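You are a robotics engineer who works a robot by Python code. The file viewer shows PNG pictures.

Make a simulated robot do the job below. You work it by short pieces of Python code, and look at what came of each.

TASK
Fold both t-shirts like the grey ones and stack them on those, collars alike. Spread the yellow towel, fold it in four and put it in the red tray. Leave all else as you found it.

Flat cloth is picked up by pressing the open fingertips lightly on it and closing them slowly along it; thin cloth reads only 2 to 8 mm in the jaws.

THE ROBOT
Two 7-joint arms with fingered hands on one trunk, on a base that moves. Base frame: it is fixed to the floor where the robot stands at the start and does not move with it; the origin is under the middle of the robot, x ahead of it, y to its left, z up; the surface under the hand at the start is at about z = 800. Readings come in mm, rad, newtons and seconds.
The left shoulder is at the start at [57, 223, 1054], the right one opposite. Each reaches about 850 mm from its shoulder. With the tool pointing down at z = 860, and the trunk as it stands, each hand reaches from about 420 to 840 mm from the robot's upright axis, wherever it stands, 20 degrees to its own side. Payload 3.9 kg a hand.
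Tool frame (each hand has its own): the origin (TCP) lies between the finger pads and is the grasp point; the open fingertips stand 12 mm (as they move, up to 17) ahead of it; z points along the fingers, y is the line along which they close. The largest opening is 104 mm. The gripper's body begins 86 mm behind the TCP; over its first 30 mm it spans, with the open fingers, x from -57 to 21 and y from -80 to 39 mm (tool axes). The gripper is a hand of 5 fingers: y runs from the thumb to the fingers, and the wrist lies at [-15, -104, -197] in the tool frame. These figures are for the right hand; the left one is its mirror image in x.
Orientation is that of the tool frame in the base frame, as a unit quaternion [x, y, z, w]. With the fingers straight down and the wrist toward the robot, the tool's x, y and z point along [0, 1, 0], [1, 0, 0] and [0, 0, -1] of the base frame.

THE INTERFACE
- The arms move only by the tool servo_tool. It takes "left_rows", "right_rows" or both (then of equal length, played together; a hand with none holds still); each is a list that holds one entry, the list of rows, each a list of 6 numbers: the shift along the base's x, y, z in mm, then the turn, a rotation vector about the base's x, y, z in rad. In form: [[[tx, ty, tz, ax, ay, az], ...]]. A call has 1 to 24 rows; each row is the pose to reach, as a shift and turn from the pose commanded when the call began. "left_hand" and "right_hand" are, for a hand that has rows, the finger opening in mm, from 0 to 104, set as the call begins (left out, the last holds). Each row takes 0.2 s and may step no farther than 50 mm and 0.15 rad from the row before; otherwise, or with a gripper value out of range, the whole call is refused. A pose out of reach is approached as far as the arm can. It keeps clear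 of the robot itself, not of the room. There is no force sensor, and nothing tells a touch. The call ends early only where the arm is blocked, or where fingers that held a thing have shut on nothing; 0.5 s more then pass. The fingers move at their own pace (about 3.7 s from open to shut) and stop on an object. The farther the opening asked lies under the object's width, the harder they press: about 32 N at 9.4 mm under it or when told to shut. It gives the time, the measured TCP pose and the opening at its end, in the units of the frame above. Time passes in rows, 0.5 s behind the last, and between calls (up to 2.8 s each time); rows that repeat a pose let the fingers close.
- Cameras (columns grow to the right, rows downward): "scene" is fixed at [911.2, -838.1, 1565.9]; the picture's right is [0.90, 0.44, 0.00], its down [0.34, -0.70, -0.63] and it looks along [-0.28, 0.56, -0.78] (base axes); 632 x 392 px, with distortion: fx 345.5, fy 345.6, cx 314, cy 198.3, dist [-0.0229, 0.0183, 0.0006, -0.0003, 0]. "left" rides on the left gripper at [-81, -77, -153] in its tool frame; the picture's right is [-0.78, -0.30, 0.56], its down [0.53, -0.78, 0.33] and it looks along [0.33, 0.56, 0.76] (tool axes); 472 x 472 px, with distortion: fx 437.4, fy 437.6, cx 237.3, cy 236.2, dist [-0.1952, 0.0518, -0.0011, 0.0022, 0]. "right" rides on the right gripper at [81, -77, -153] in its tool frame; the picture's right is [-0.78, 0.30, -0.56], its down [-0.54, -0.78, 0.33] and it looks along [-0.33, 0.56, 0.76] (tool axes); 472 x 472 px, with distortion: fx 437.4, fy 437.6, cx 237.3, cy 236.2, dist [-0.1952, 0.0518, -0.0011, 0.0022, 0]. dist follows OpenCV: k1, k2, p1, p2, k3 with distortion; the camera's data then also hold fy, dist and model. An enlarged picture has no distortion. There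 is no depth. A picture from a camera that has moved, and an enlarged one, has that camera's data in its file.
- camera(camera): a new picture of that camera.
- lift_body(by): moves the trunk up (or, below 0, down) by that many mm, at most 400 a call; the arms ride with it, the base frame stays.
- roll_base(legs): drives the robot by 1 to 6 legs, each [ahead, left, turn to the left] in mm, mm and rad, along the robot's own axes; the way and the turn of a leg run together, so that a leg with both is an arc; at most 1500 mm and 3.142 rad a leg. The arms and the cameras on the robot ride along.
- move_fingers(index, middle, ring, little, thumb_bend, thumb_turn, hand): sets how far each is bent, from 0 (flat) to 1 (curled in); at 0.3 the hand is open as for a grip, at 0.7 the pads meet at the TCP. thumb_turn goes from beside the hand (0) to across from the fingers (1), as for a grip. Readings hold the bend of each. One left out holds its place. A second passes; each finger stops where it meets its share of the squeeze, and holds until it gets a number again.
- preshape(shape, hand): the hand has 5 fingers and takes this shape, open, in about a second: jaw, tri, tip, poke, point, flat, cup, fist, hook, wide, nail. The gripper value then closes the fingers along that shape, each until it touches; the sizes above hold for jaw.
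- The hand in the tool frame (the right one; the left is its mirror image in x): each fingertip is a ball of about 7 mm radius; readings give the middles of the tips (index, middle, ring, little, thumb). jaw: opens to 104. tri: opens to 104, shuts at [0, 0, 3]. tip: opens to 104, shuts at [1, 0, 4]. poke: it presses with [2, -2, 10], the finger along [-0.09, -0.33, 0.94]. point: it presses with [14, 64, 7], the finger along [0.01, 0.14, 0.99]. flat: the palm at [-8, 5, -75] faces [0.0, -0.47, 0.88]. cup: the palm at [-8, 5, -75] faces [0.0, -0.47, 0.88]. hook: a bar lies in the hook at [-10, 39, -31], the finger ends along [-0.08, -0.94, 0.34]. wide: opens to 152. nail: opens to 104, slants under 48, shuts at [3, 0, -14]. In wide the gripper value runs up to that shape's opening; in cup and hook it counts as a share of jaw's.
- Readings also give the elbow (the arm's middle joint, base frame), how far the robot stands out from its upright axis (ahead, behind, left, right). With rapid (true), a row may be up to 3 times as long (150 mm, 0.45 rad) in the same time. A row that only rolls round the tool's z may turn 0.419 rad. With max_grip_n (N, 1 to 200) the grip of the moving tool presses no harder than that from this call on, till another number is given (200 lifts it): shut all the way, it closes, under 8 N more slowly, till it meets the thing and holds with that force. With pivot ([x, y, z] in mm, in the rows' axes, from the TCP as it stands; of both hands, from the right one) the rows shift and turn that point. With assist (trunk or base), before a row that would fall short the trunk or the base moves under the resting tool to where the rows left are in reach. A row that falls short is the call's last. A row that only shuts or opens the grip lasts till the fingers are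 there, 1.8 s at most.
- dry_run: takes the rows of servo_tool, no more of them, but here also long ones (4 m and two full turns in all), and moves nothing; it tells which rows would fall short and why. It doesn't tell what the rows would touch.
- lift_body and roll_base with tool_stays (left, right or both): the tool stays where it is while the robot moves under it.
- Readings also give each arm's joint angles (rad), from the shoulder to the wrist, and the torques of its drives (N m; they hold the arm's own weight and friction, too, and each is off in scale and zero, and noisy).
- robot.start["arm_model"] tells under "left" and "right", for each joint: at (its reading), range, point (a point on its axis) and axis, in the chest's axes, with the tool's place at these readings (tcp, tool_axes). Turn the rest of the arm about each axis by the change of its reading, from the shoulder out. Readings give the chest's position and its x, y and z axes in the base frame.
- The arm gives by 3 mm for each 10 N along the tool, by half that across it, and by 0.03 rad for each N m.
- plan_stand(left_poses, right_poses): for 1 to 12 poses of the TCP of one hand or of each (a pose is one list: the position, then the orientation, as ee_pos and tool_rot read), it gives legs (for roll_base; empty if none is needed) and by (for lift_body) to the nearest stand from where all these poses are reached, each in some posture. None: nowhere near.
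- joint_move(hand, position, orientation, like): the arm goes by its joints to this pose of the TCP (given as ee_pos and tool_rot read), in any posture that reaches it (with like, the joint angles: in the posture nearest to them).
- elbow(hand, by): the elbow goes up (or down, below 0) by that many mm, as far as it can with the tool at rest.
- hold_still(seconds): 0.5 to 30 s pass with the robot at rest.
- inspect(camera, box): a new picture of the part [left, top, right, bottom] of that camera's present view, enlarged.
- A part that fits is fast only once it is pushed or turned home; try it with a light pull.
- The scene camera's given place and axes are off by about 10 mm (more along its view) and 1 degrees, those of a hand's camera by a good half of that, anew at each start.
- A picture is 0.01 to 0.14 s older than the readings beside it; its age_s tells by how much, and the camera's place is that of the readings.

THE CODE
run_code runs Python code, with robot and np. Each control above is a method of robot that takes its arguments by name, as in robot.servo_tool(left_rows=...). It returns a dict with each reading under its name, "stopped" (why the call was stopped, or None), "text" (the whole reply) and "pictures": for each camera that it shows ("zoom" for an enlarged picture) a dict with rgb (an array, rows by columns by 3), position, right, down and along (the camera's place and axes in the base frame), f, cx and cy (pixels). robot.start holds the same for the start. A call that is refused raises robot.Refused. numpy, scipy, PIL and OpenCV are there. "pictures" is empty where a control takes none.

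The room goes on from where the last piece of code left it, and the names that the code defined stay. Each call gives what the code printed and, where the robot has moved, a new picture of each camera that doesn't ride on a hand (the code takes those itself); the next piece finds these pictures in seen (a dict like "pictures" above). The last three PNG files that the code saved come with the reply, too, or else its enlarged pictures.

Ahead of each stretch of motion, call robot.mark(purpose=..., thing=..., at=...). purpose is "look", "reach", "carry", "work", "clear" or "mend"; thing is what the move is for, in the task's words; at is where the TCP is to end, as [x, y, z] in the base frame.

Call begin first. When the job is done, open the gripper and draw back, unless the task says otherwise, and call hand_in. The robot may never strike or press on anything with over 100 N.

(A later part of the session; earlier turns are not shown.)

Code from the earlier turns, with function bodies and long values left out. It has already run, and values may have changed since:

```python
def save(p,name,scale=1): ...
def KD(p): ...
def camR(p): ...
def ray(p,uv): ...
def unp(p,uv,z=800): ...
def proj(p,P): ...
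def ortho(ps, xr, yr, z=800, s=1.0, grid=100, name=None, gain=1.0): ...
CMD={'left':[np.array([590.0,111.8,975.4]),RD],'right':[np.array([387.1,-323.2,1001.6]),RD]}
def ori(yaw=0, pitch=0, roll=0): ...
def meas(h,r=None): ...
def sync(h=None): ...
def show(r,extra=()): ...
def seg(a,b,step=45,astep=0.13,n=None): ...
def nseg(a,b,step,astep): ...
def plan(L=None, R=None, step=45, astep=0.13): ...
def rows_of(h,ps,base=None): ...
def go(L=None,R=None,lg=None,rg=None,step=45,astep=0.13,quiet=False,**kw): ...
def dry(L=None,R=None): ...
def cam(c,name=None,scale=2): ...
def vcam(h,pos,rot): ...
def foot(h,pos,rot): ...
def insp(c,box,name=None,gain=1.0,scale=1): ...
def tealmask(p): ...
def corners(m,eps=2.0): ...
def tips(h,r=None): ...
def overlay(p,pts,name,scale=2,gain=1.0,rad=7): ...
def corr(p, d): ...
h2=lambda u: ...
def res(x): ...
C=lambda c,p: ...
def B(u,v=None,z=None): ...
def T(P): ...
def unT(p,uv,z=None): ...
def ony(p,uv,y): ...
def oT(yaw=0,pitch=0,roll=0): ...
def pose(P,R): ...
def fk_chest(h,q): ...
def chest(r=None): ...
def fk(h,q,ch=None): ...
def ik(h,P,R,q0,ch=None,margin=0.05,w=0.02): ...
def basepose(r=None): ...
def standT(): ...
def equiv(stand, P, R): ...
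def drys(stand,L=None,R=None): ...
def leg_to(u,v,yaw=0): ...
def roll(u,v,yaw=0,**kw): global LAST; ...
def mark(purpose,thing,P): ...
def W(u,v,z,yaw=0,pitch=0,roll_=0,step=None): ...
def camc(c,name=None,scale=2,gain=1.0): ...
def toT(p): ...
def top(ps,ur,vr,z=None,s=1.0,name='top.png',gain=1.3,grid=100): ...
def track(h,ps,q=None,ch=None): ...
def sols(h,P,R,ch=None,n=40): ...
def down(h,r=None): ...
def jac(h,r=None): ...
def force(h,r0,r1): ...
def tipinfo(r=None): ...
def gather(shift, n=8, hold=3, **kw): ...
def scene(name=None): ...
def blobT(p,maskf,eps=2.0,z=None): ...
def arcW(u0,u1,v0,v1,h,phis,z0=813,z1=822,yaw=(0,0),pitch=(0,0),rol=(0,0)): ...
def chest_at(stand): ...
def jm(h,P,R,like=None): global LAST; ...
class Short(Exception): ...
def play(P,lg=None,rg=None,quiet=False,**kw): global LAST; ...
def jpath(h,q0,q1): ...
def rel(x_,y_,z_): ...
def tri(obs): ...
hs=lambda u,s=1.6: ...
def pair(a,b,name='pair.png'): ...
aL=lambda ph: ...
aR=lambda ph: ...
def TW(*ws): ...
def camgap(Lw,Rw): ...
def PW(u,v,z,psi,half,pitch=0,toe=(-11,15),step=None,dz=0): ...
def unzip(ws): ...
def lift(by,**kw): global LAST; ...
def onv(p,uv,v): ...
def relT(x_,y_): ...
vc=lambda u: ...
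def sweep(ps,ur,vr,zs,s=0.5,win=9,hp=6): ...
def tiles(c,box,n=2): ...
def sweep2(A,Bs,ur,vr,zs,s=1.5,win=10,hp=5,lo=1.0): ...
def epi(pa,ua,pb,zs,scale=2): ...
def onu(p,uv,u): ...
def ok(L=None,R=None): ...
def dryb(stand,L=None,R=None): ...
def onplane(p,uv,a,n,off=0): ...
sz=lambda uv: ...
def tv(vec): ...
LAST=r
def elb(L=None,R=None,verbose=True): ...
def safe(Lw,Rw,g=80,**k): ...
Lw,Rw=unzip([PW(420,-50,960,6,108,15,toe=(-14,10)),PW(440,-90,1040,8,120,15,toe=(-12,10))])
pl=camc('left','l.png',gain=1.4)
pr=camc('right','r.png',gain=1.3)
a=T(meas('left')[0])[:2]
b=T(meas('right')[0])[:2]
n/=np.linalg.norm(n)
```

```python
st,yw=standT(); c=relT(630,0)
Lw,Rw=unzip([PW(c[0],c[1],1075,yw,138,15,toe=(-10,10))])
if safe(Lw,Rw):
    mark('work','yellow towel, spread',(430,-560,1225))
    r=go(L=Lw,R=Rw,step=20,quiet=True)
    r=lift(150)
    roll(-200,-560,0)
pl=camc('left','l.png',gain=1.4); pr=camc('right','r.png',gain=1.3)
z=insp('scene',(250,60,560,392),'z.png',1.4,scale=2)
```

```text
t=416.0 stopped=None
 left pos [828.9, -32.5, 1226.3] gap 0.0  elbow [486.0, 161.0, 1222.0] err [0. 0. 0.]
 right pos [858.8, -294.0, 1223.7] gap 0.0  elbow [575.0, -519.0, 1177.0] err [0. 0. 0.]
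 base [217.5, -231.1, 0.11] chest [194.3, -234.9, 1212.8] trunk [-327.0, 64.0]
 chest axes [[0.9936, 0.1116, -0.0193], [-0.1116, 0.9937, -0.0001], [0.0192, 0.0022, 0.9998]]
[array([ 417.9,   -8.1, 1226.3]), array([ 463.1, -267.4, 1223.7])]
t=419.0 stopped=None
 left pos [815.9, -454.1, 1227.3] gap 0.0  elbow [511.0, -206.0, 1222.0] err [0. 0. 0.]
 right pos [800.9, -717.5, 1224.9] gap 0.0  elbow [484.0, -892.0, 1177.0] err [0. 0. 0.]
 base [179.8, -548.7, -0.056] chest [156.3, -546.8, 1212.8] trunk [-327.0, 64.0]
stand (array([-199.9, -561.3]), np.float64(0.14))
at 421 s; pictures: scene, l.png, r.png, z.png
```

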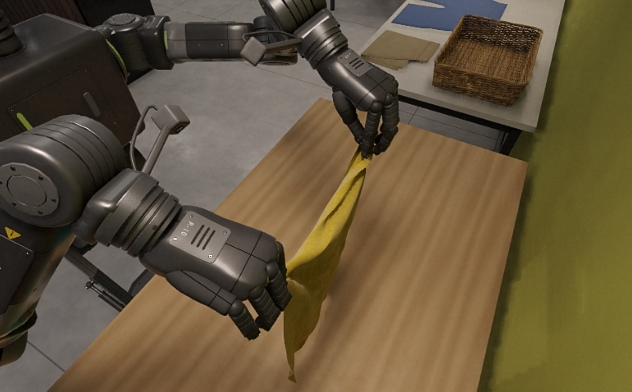

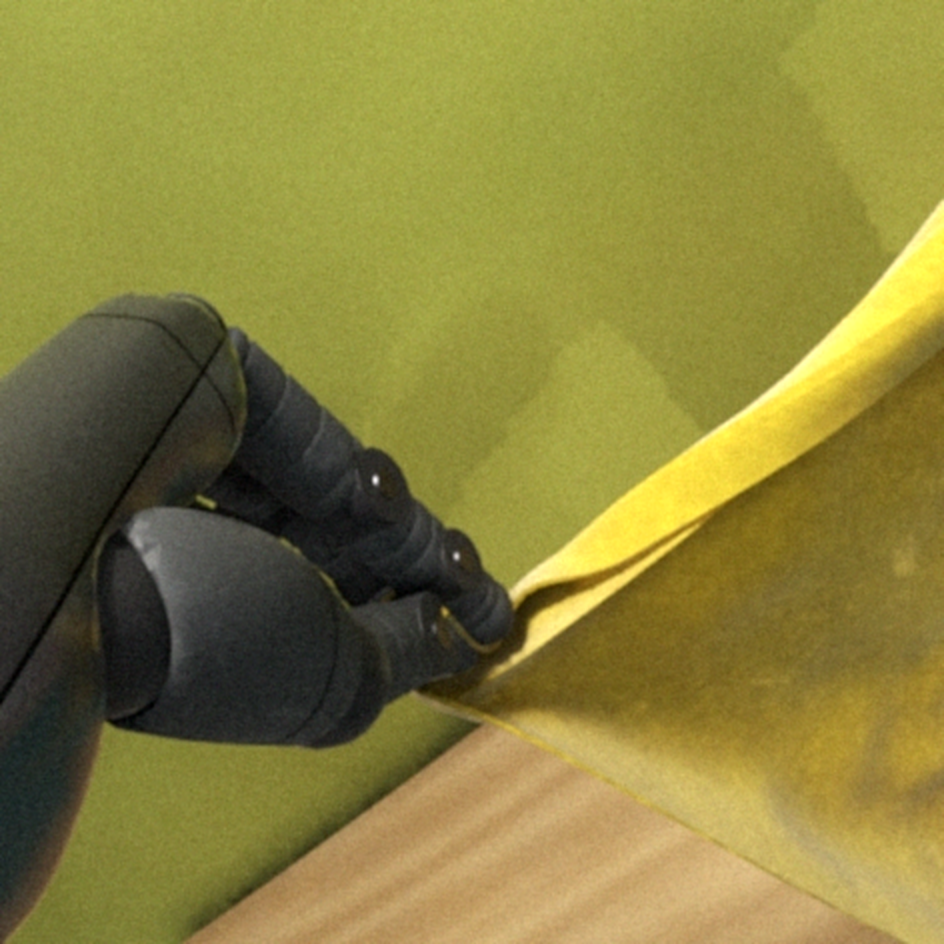

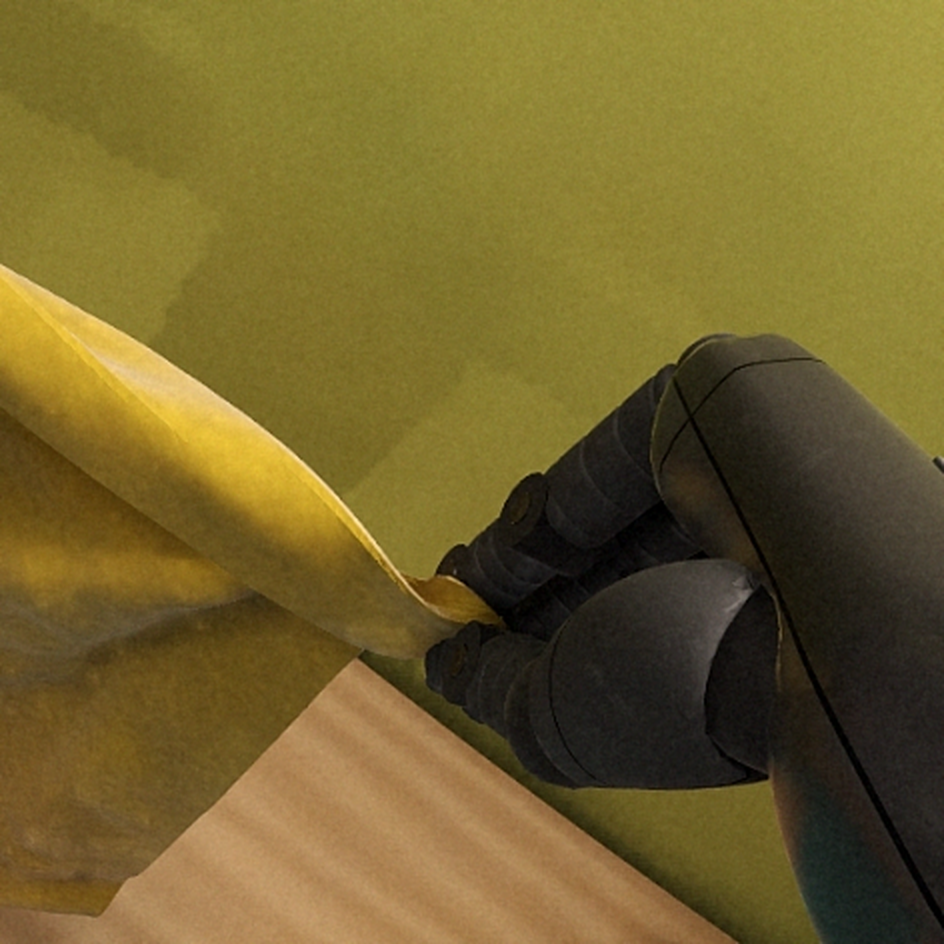

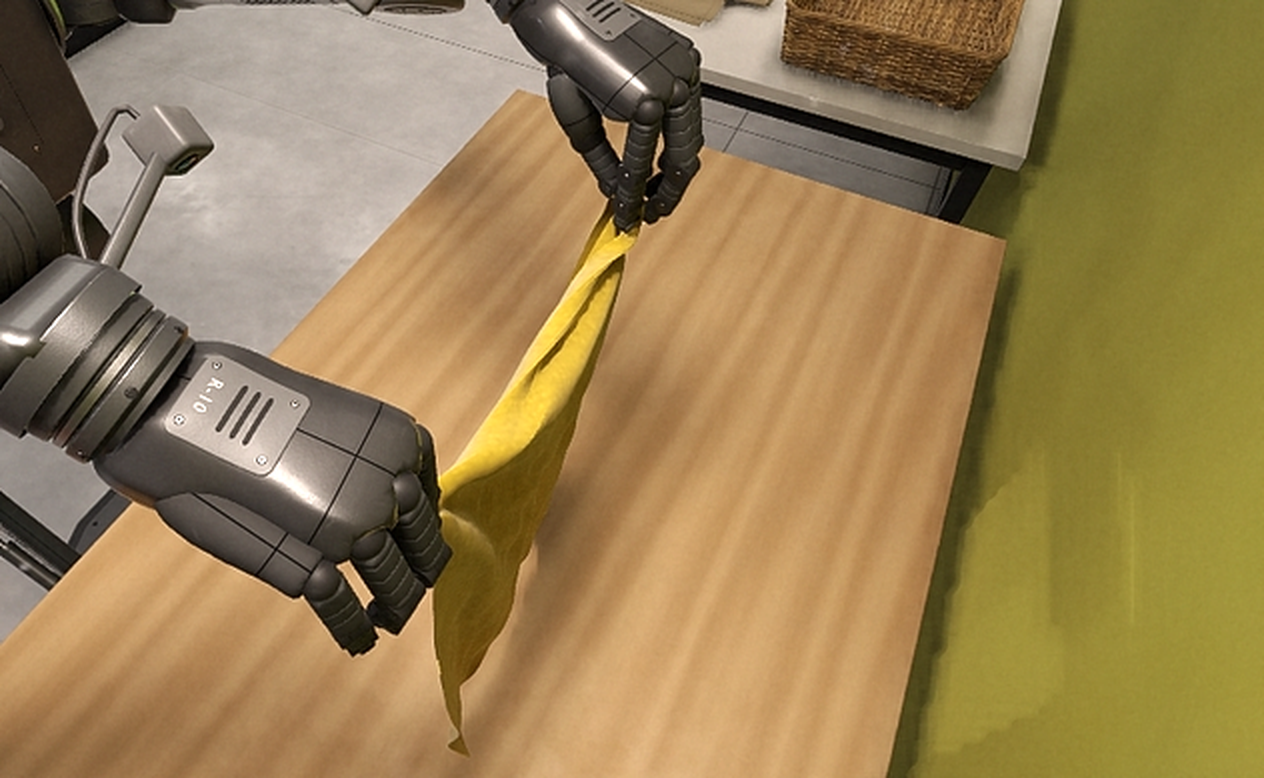

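```python
zc=C('scene',z)
print(tri([(pr,h2((100,915))),(zc,(468/2,755/2))]))
tipinfo(); print(T(CMD['left'][0]),T(CMD['right'][0]))
z1=insp('right',(0,100,280,380),'z1.png',1.3,scale=2)
z2=insp('left',(200,90,472,380),'z2.png',1.1,scale=2)
z3=insp('scene',(270,130,400,310),'z3.png',1.2,scale=2.4)
```

```text
(array([ 443.4, -704.3,  896.7]), [7.8, 7.8])
left tcp [ 429.6 -429.7 1227.3] tips z [1217.7 1215.2 1220.6 1231.7 1218. ] bend [0.71, 0.69, 0.72, 0.72, 0.7, 1.0] gap 0.0 tq [17.25, 7.74, 5.99, -2.7, -2.61, -0.86, -0.62]
right tcp [ 430.  -693.5 1224.9] tips z [1214.7 1214.4 1217.3 1229.1 1215.6] bend [0.68, 0.73, 0.72, 0.72, 0.7, 1.0] gap 0.0 tq [18.55, 5.61, 5.74, -0.72, -2.45, -0.52, -0.46]
[ 429.62 -429.72 1227.3 ] [ 430.05 -693.54 1224.9 ]
at 423 s; pictures: z1.png, z2.png, z3.png
```

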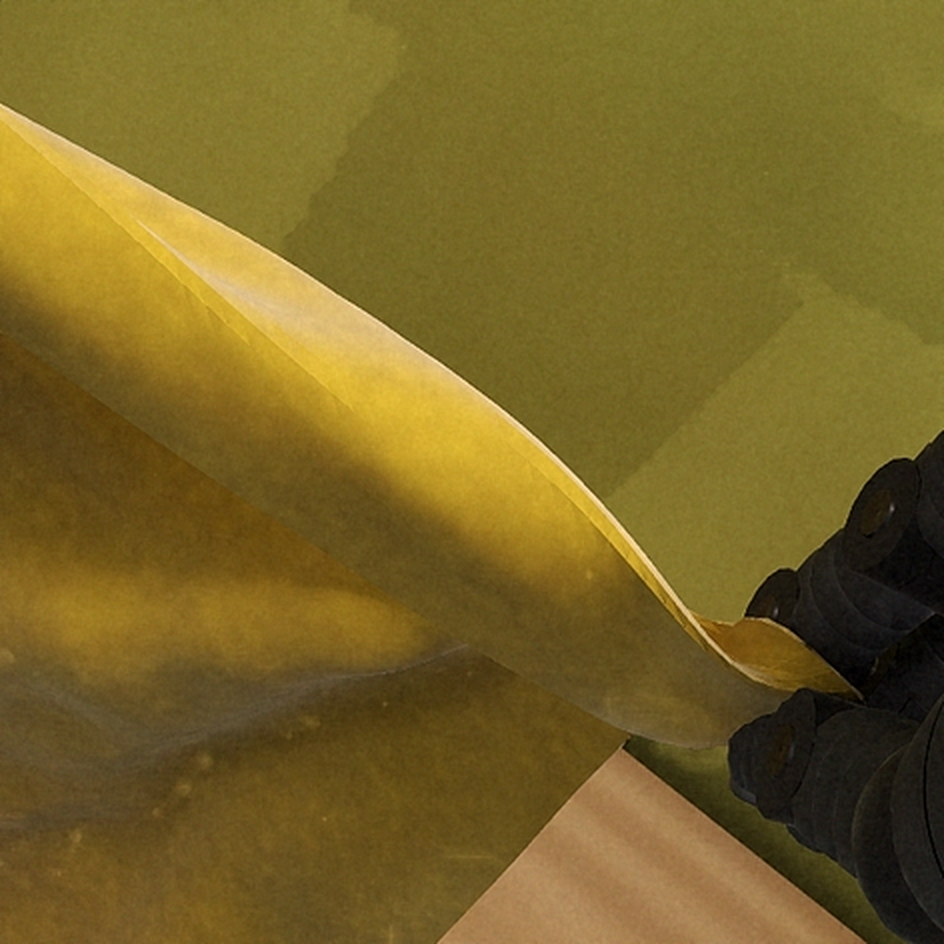

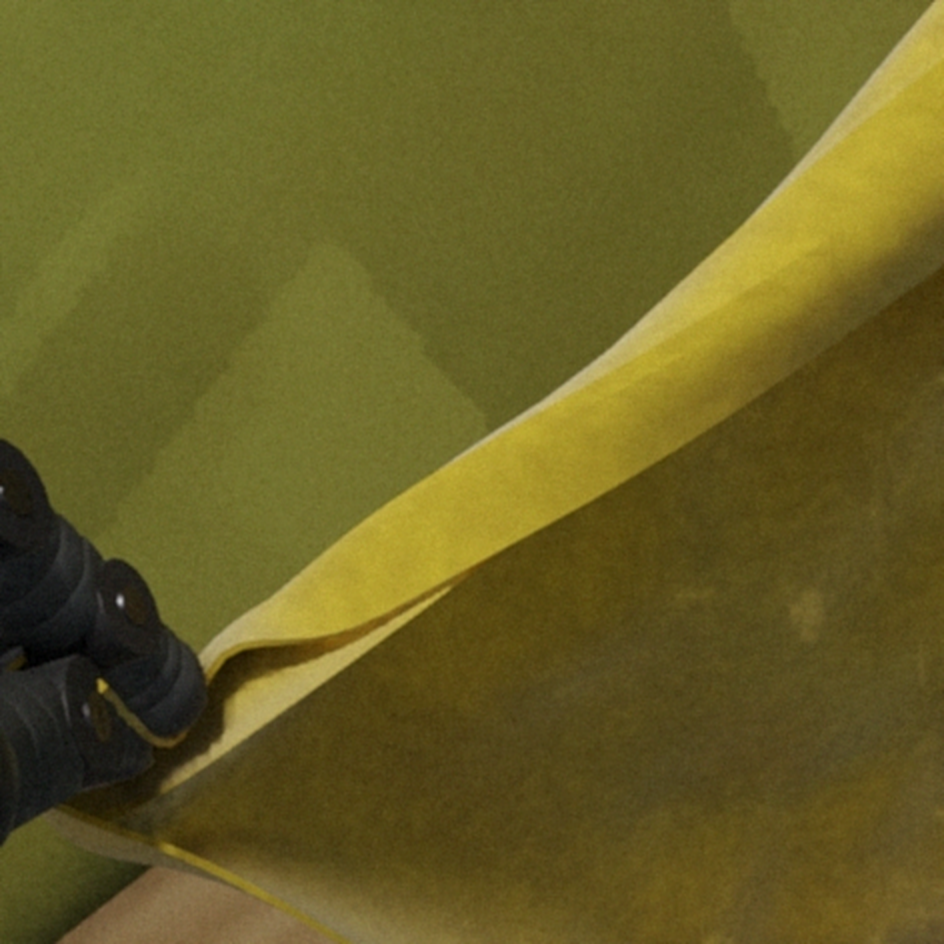

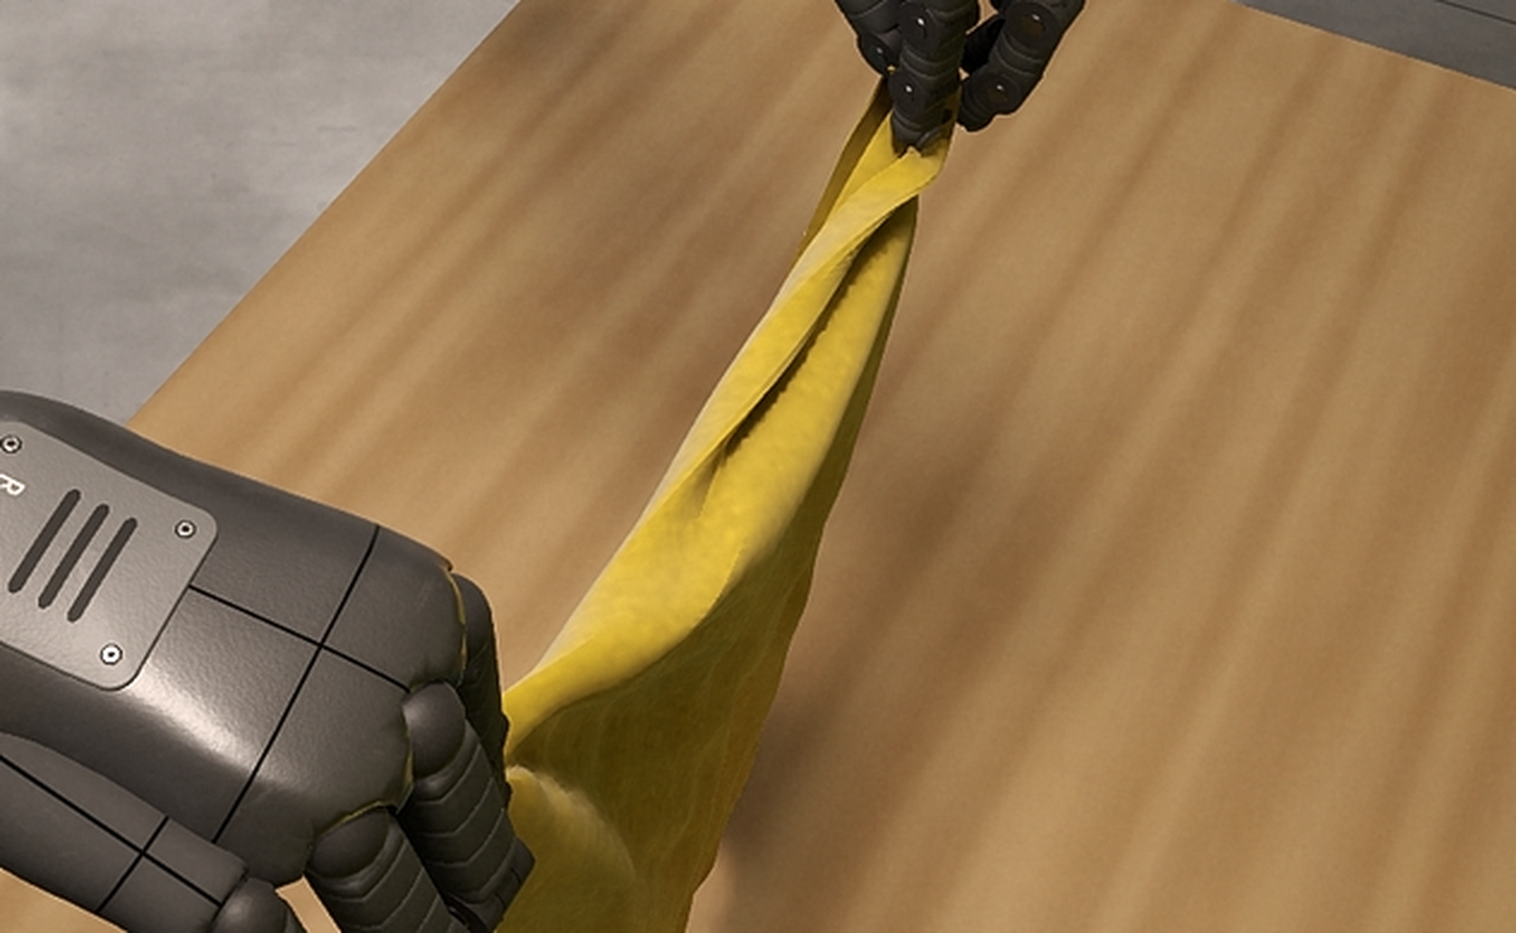

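```python
V0=-562; toe=(-10,10)
# the robot's aim is still 138 mm each side; my record holds the measured 132
Lw,Rw=unzip([PW(480,V0,1210,0,125,20,toe),PW(535,V0,1165,0,125,24,toe),PW(535,V0,1135,0,125,24,toe),PW(512,V0,1112,0,125,22,toe),PW(460,V0,1062,0,125,18,toe),PW(370,V0,972,0,125,14,toe),PW(285,V0,888,0,125,14,toe),PW(232,V0,846,0,125,18,toe),PW(200,V0,826,0,125,28,toe)])
print(safe(Lw,Rw)); e=elb(Lw,Rw)
```

```text
True
{'left': (996, 996, array([ 0.42,  0.82, -1.26,  2.15, -0.51, -1.08,  1.44])), 'right': (951, 951, array([ 0.07,  0.69, -0.83,  2.15, -0.47, -0.92,  1.12]))}
at 423 s; pictures: scene
```

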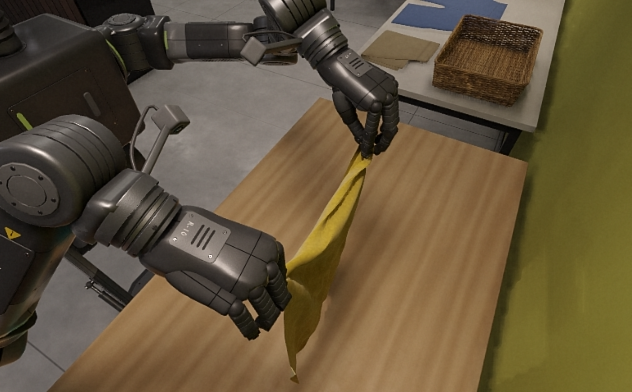

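```python
mark('work','yellow towel, spread',(200,V0,826))
r=go(L=Lw,R=Rw,step=30); tipinfo()
s=scene()
z=insp('scene',(200,200,440,392),'z.png',1.3,scale=2)
top([s],(50,650),(-850,-300),s=1.8,grid=50)
```

```text
t=429.8 stopped=None
 left pos [585.5, -447.4, 825.7] gap 0.0  elbow [318.0, -105.0, 997.0] err [-0.7  0.5 -0.3]
 right pos [569.7, -697.9, 826.2] gap 0.0  elbow [198.0, -970.0, 951.0] err [-1.9 -0.4  0.2]
 base [179.8, -548.6, -0.056] chest [153.1, -546.5, 1212.1] trunk [-327.0, 64.0]
left tcp [ 199.2 -436.5  825.7] tips z [815.3 815.  819.1 829.7 816.4] bend [0.71, 0.69, 0.72, 0.72, 0.7, 1.0] gap 0.0 tq [8.95, 5.15, 5.43, 4.6, -0.96, 0.24, -0.1]
right tcp [ 198.1 -687.5  826.2] tips z [817.5 814.9 818.2 829.8 816.6] bend [0.68, 0.73, 0.72, 0.72, 0.7, 1.0] gap 0.0 tq [5.41, 3.2, 3.42, 5.31, -0.75, 0.4, 0.01]
at 430 s; pictures: scene, z.png, top.png
```

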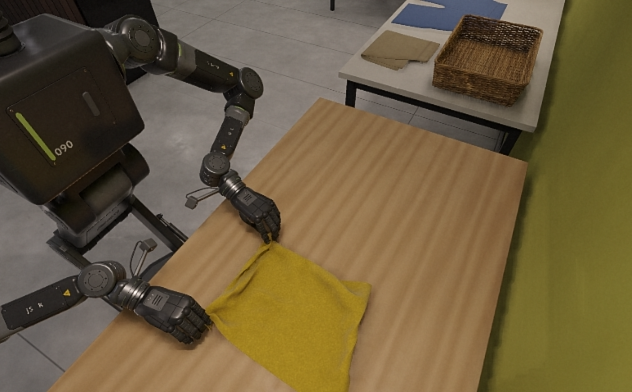

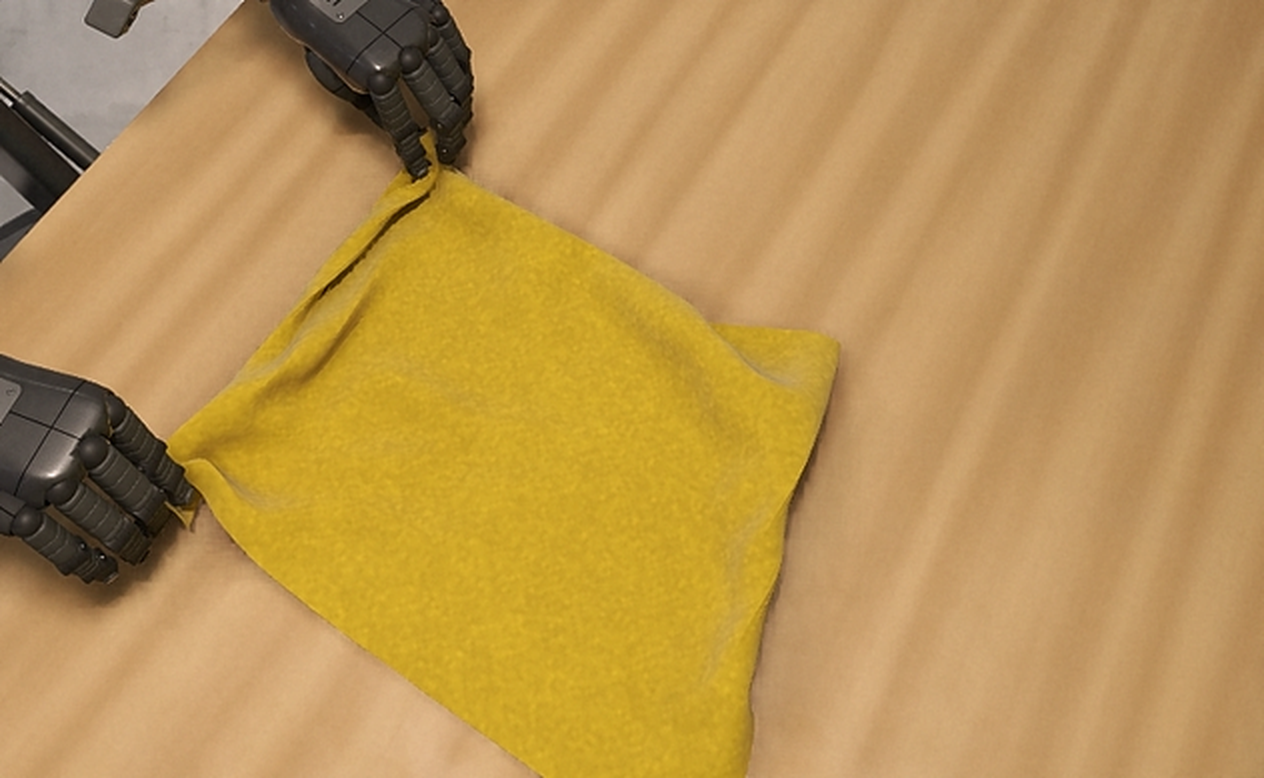

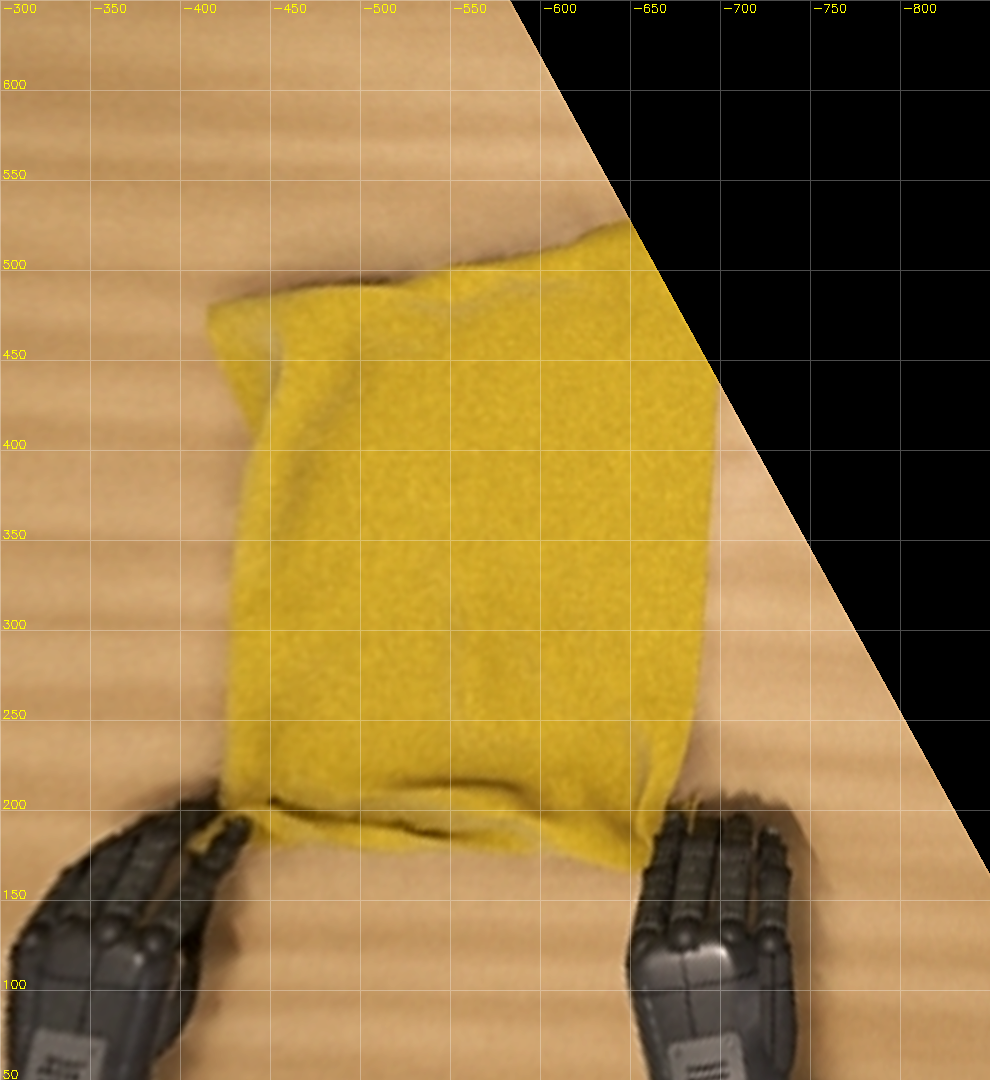

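```python
pl=camc('left','l.png',gain=1.2); pr=camc('right','r.png',gain=1.3)
z=insp('scene',(185,225,305,345),'z.png',1.2,scale=2.4)
```

```text
at 430 s; pictures: l.png, r.png, z.png
```

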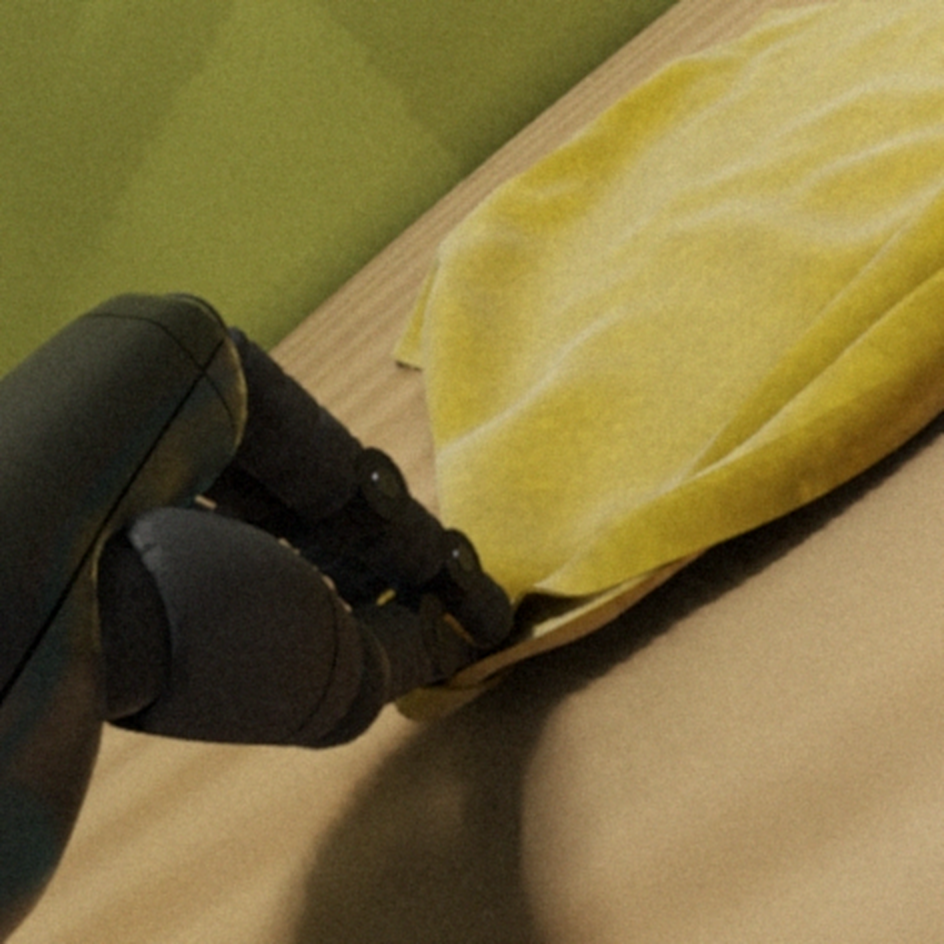

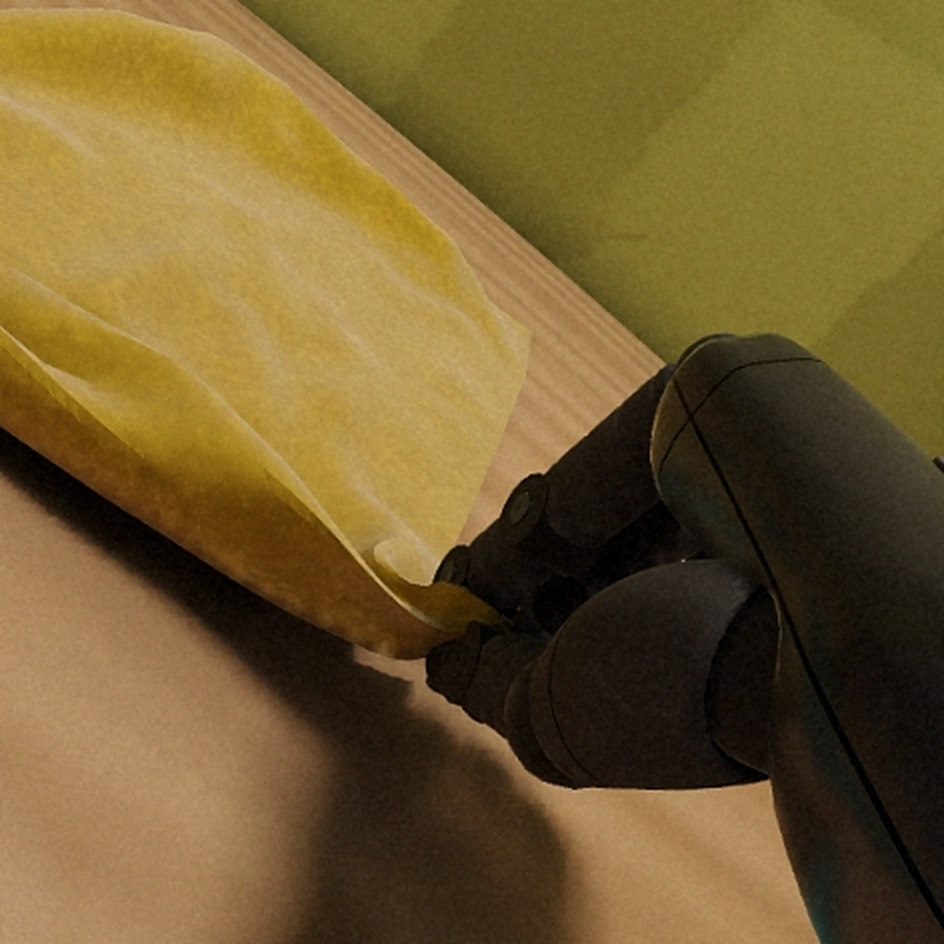

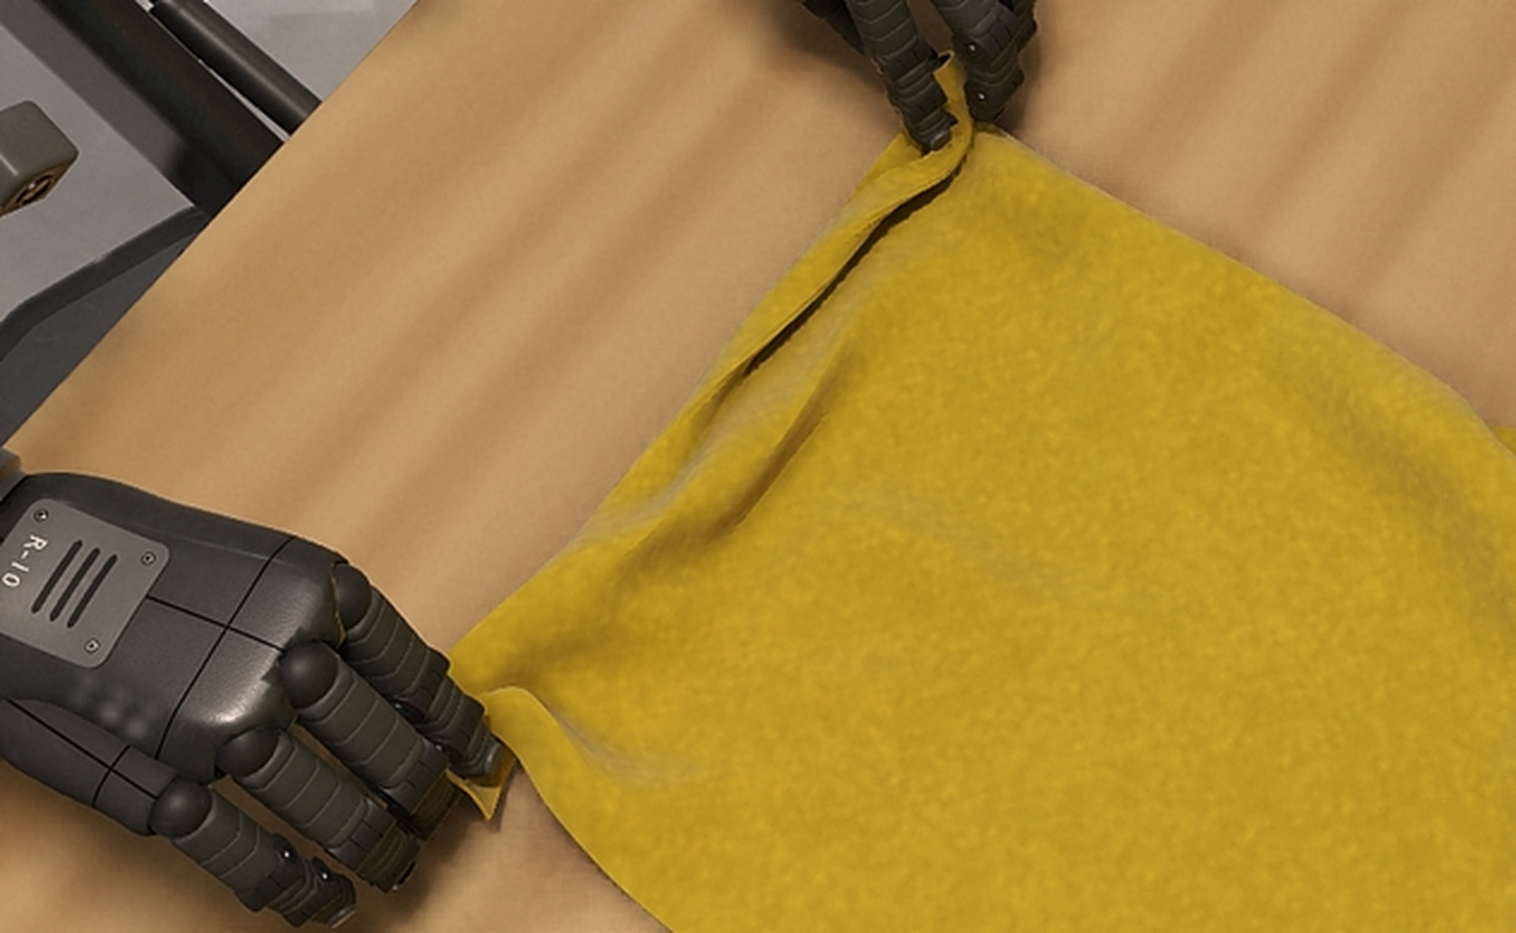

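```python
Lw,Rw=unzip([PW(200,V0,828,0,125,26,toe),PW(196,V0,823,0,126,10,toe,step=8),PW(150,V0,819,0,134,4,toe,step=12),PW(155,V0,860,0,140,4,toe,step=25),PW(300,V0,940,0,150,0,toe)])
if safe(Lw,Rw):
    mark('clear','yellow towel',(300,V0,940))
    P=plan(Lw,Rw)
    for h in P: P[h]=[P[h][0]]*4+list(P[h])
    r=play(P,lg=40,rg=40)
s=scene(); pl=camc('left','l.png',gain=1.2); pr=camc('right',gain=1.3)
z=insp('scene',(200,200,440,392),'z.png',1.3,scale=2)
top([pl,pr,s],(50,650),(-850,-300),s=1.8,grid=50)
```

```text
t=434.1 stopped=None
 left pos [687.2, -428.1, 940.6] gap 41.0  elbow [436.0, -134.0, 1079.0] err [-0.3  0.7  0.6]
 right pos [668.4, -728.1, 941.2] gap 39.6  elbow [371.0, -951.0, 1014.0] err [-1.6  0.2  1.2]
 base [179.8, -548.6, -0.056] chest [154.4, -546.6, 1212.6] trunk [-327.0, 64.0]
at 434 s; pictures: scene, l.png, z.png, top.png
```

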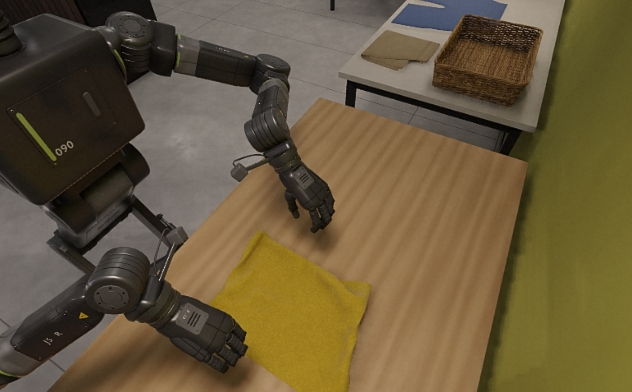

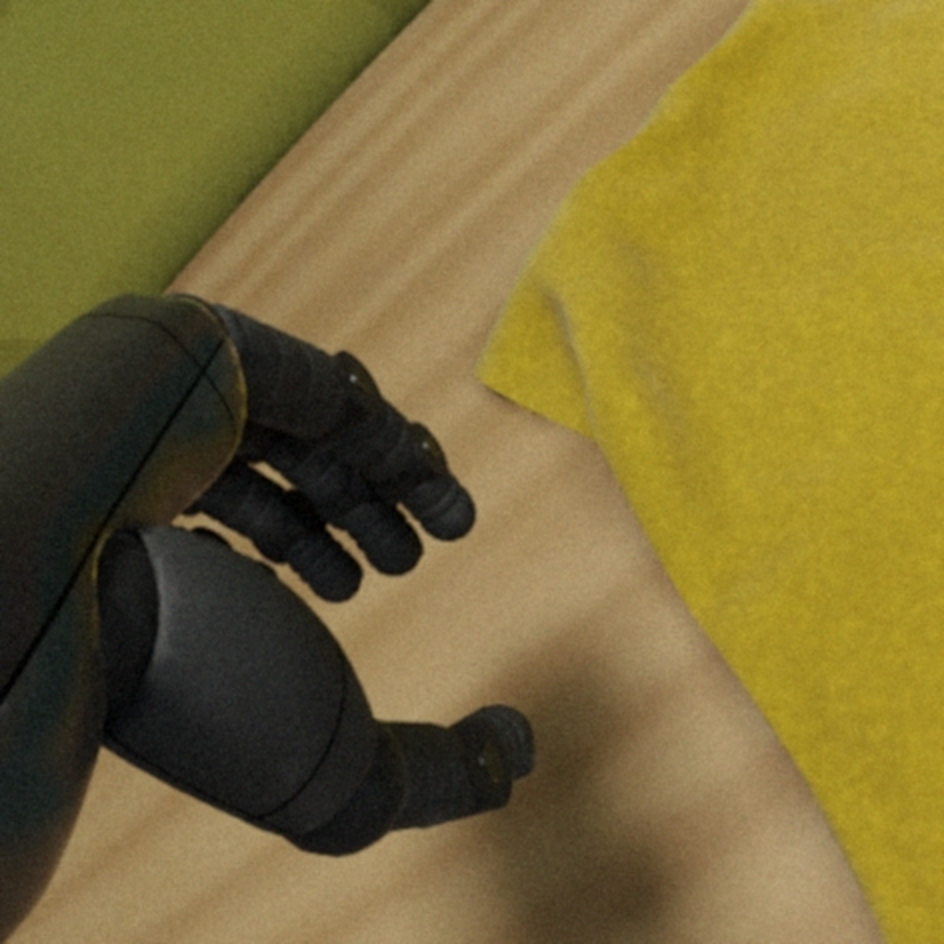

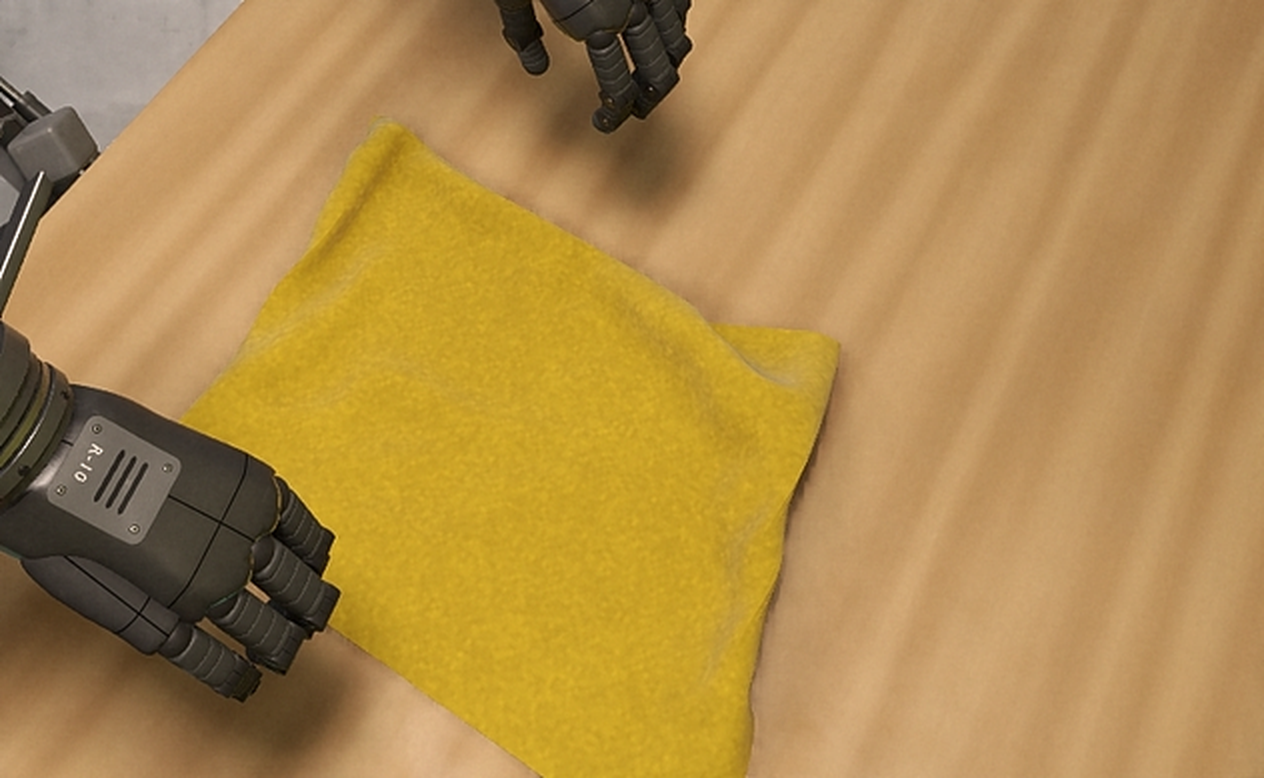

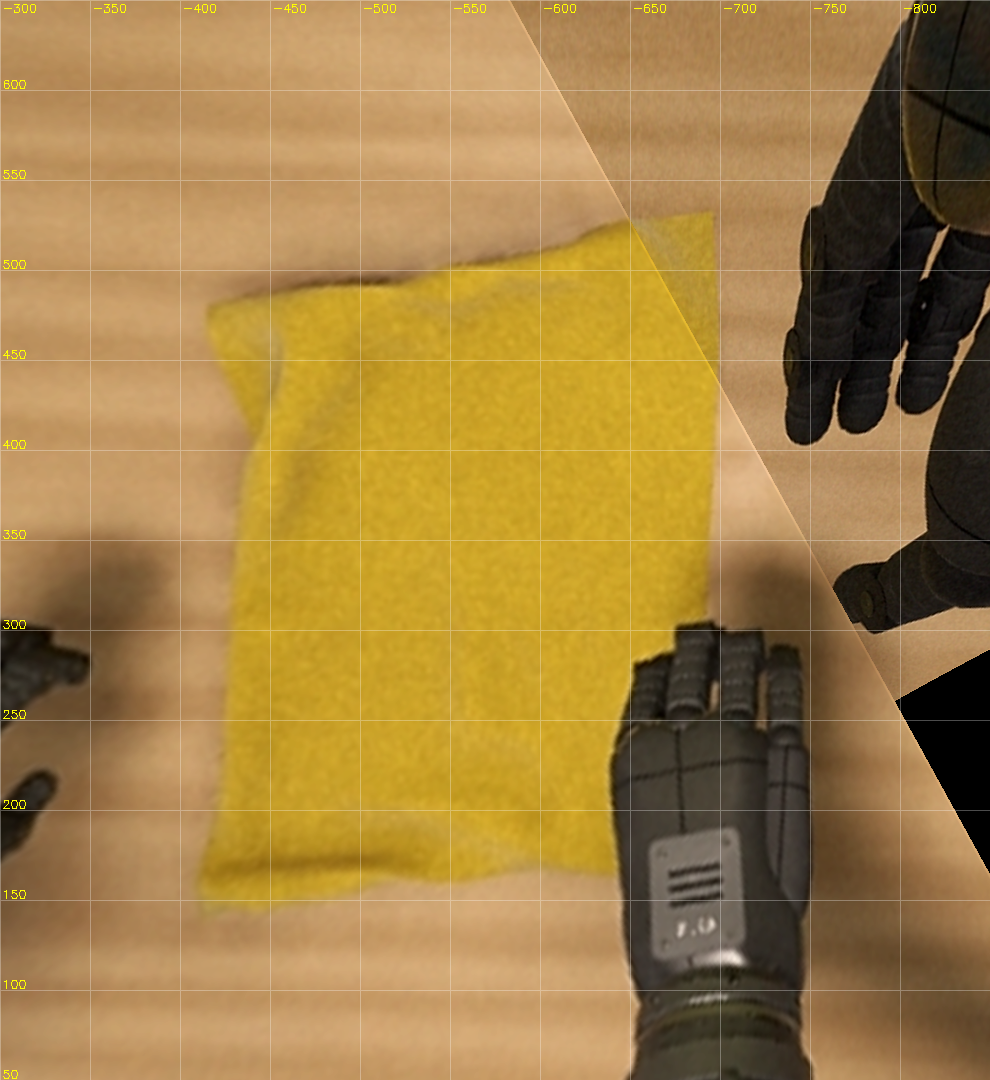

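```python
S8=(-160,-700,25)
hl=equiv(S8,(172,-455,905+150),oT(62,0,0)); hr=equiv(S8,(460,-460,905+150),oT(85,0,0))
print(T(hl[0]),T(hr[0]))
print(safe([hl],[hr])); e=elb([hl],[hr])
z=insp('scene',(245,222,385,322),'z.png',1.2,scale=2.4)
```

```text
[ 204.36 -478.5  1055.  ] [ 463.58 -604.1  1055.  ]
True
{'left': (1078, 1261, array([ 1.75,  0.4 , -1.6 ,  2.06,  1.21, -1.95,  2.22])), 'right': (1027, 1185, array([ 1.46,  0.04, -0.73,  0.54,  1.19, -1.35, -0.71]))}
at 434 s; pictures: scene, z.png
```

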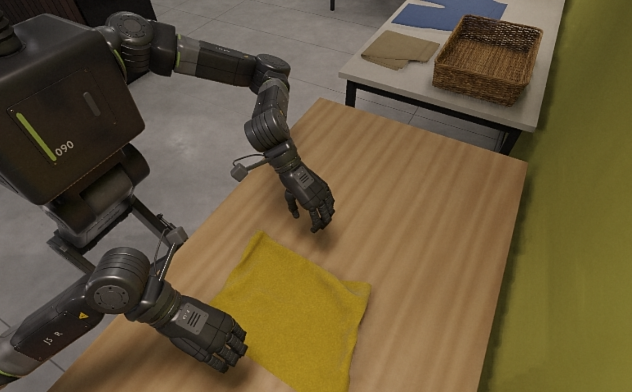

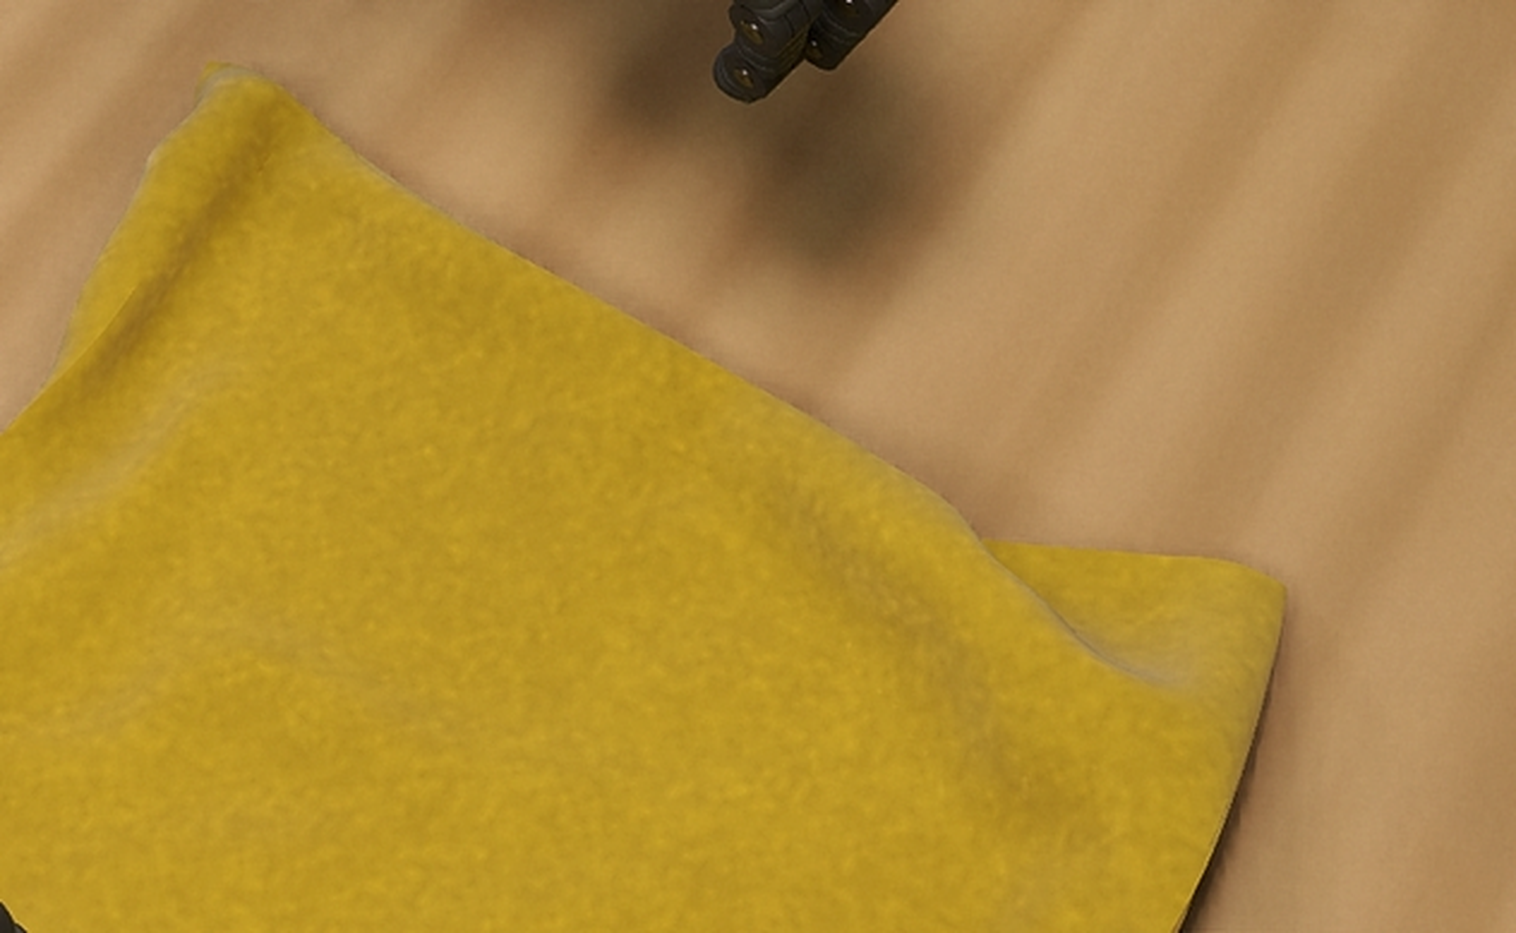

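```python
mark('reach','yellow towel, left corners',(460,-460,905))
r=go(L=[hl],R=[hr],lg=30,rg=30,quiet=True)
roll(*S8)
r=lift(-150)
print(LAST['left_joint angles'],LAST['right_joint angles'])
s=scene(); pl=camc('left','l.png',gain=1.2); pr=camc('right','r.png',gain=1.3)
top([s,pl,pr],(50,650),(-850,-300),s=1.8,grid=50)
```

```text
t=438.9 stopped=None
 left pos [556.1, -462.5, 1055.2] gap 27.4  elbow [386.0, -259.0, 1245.0] err [0. 0. 0.]
 right pos [843.0, -484.7, 1055.2] gap 29.9  elbow [612.0, -775.0, 1180.0] err [0. 0. 0.]
 base [210.1, -686.3, 0.38] chest [189.6, -697.3, 1213.5] trunk [-328.0, 64.0]
stand (array([-161.6, -696.9]), np.float64(25.12))
t=441.4 stopped=None
 left pos [554.7, -462.3, 906.6] gap 27.4  elbow [423.0, -248.0, 1113.0] err [0. 0. 0.]
 right pos [842.1, -484.7, 907.2] gap 29.9  elbow [643.0, -771.0, 963.0] err [0. 0. 0.]
 base [210.1, -686.3, 0.382] chest [228.2, -681.2, 1059.7] trunk [-178.0, 214.0]
 chest axes [[0.9161, 0.3656, -0.1644], [-0.3707, 0.9288, -0.0002], [0.1527, 0.0611, 0.9864]]
[array([ 169.3, -453.2,  906.6]), array([ 457.6, -458.7,  907.2])]
[1.925, 0.393, -1.562, 2.203, 1.325, -2.018, 2.36] [1.398, 0.072, -0.456, 0.995, 0.915, -1.58, -0.543]
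at 441 s; pictures: scene, l.png, r.png, top.png
```

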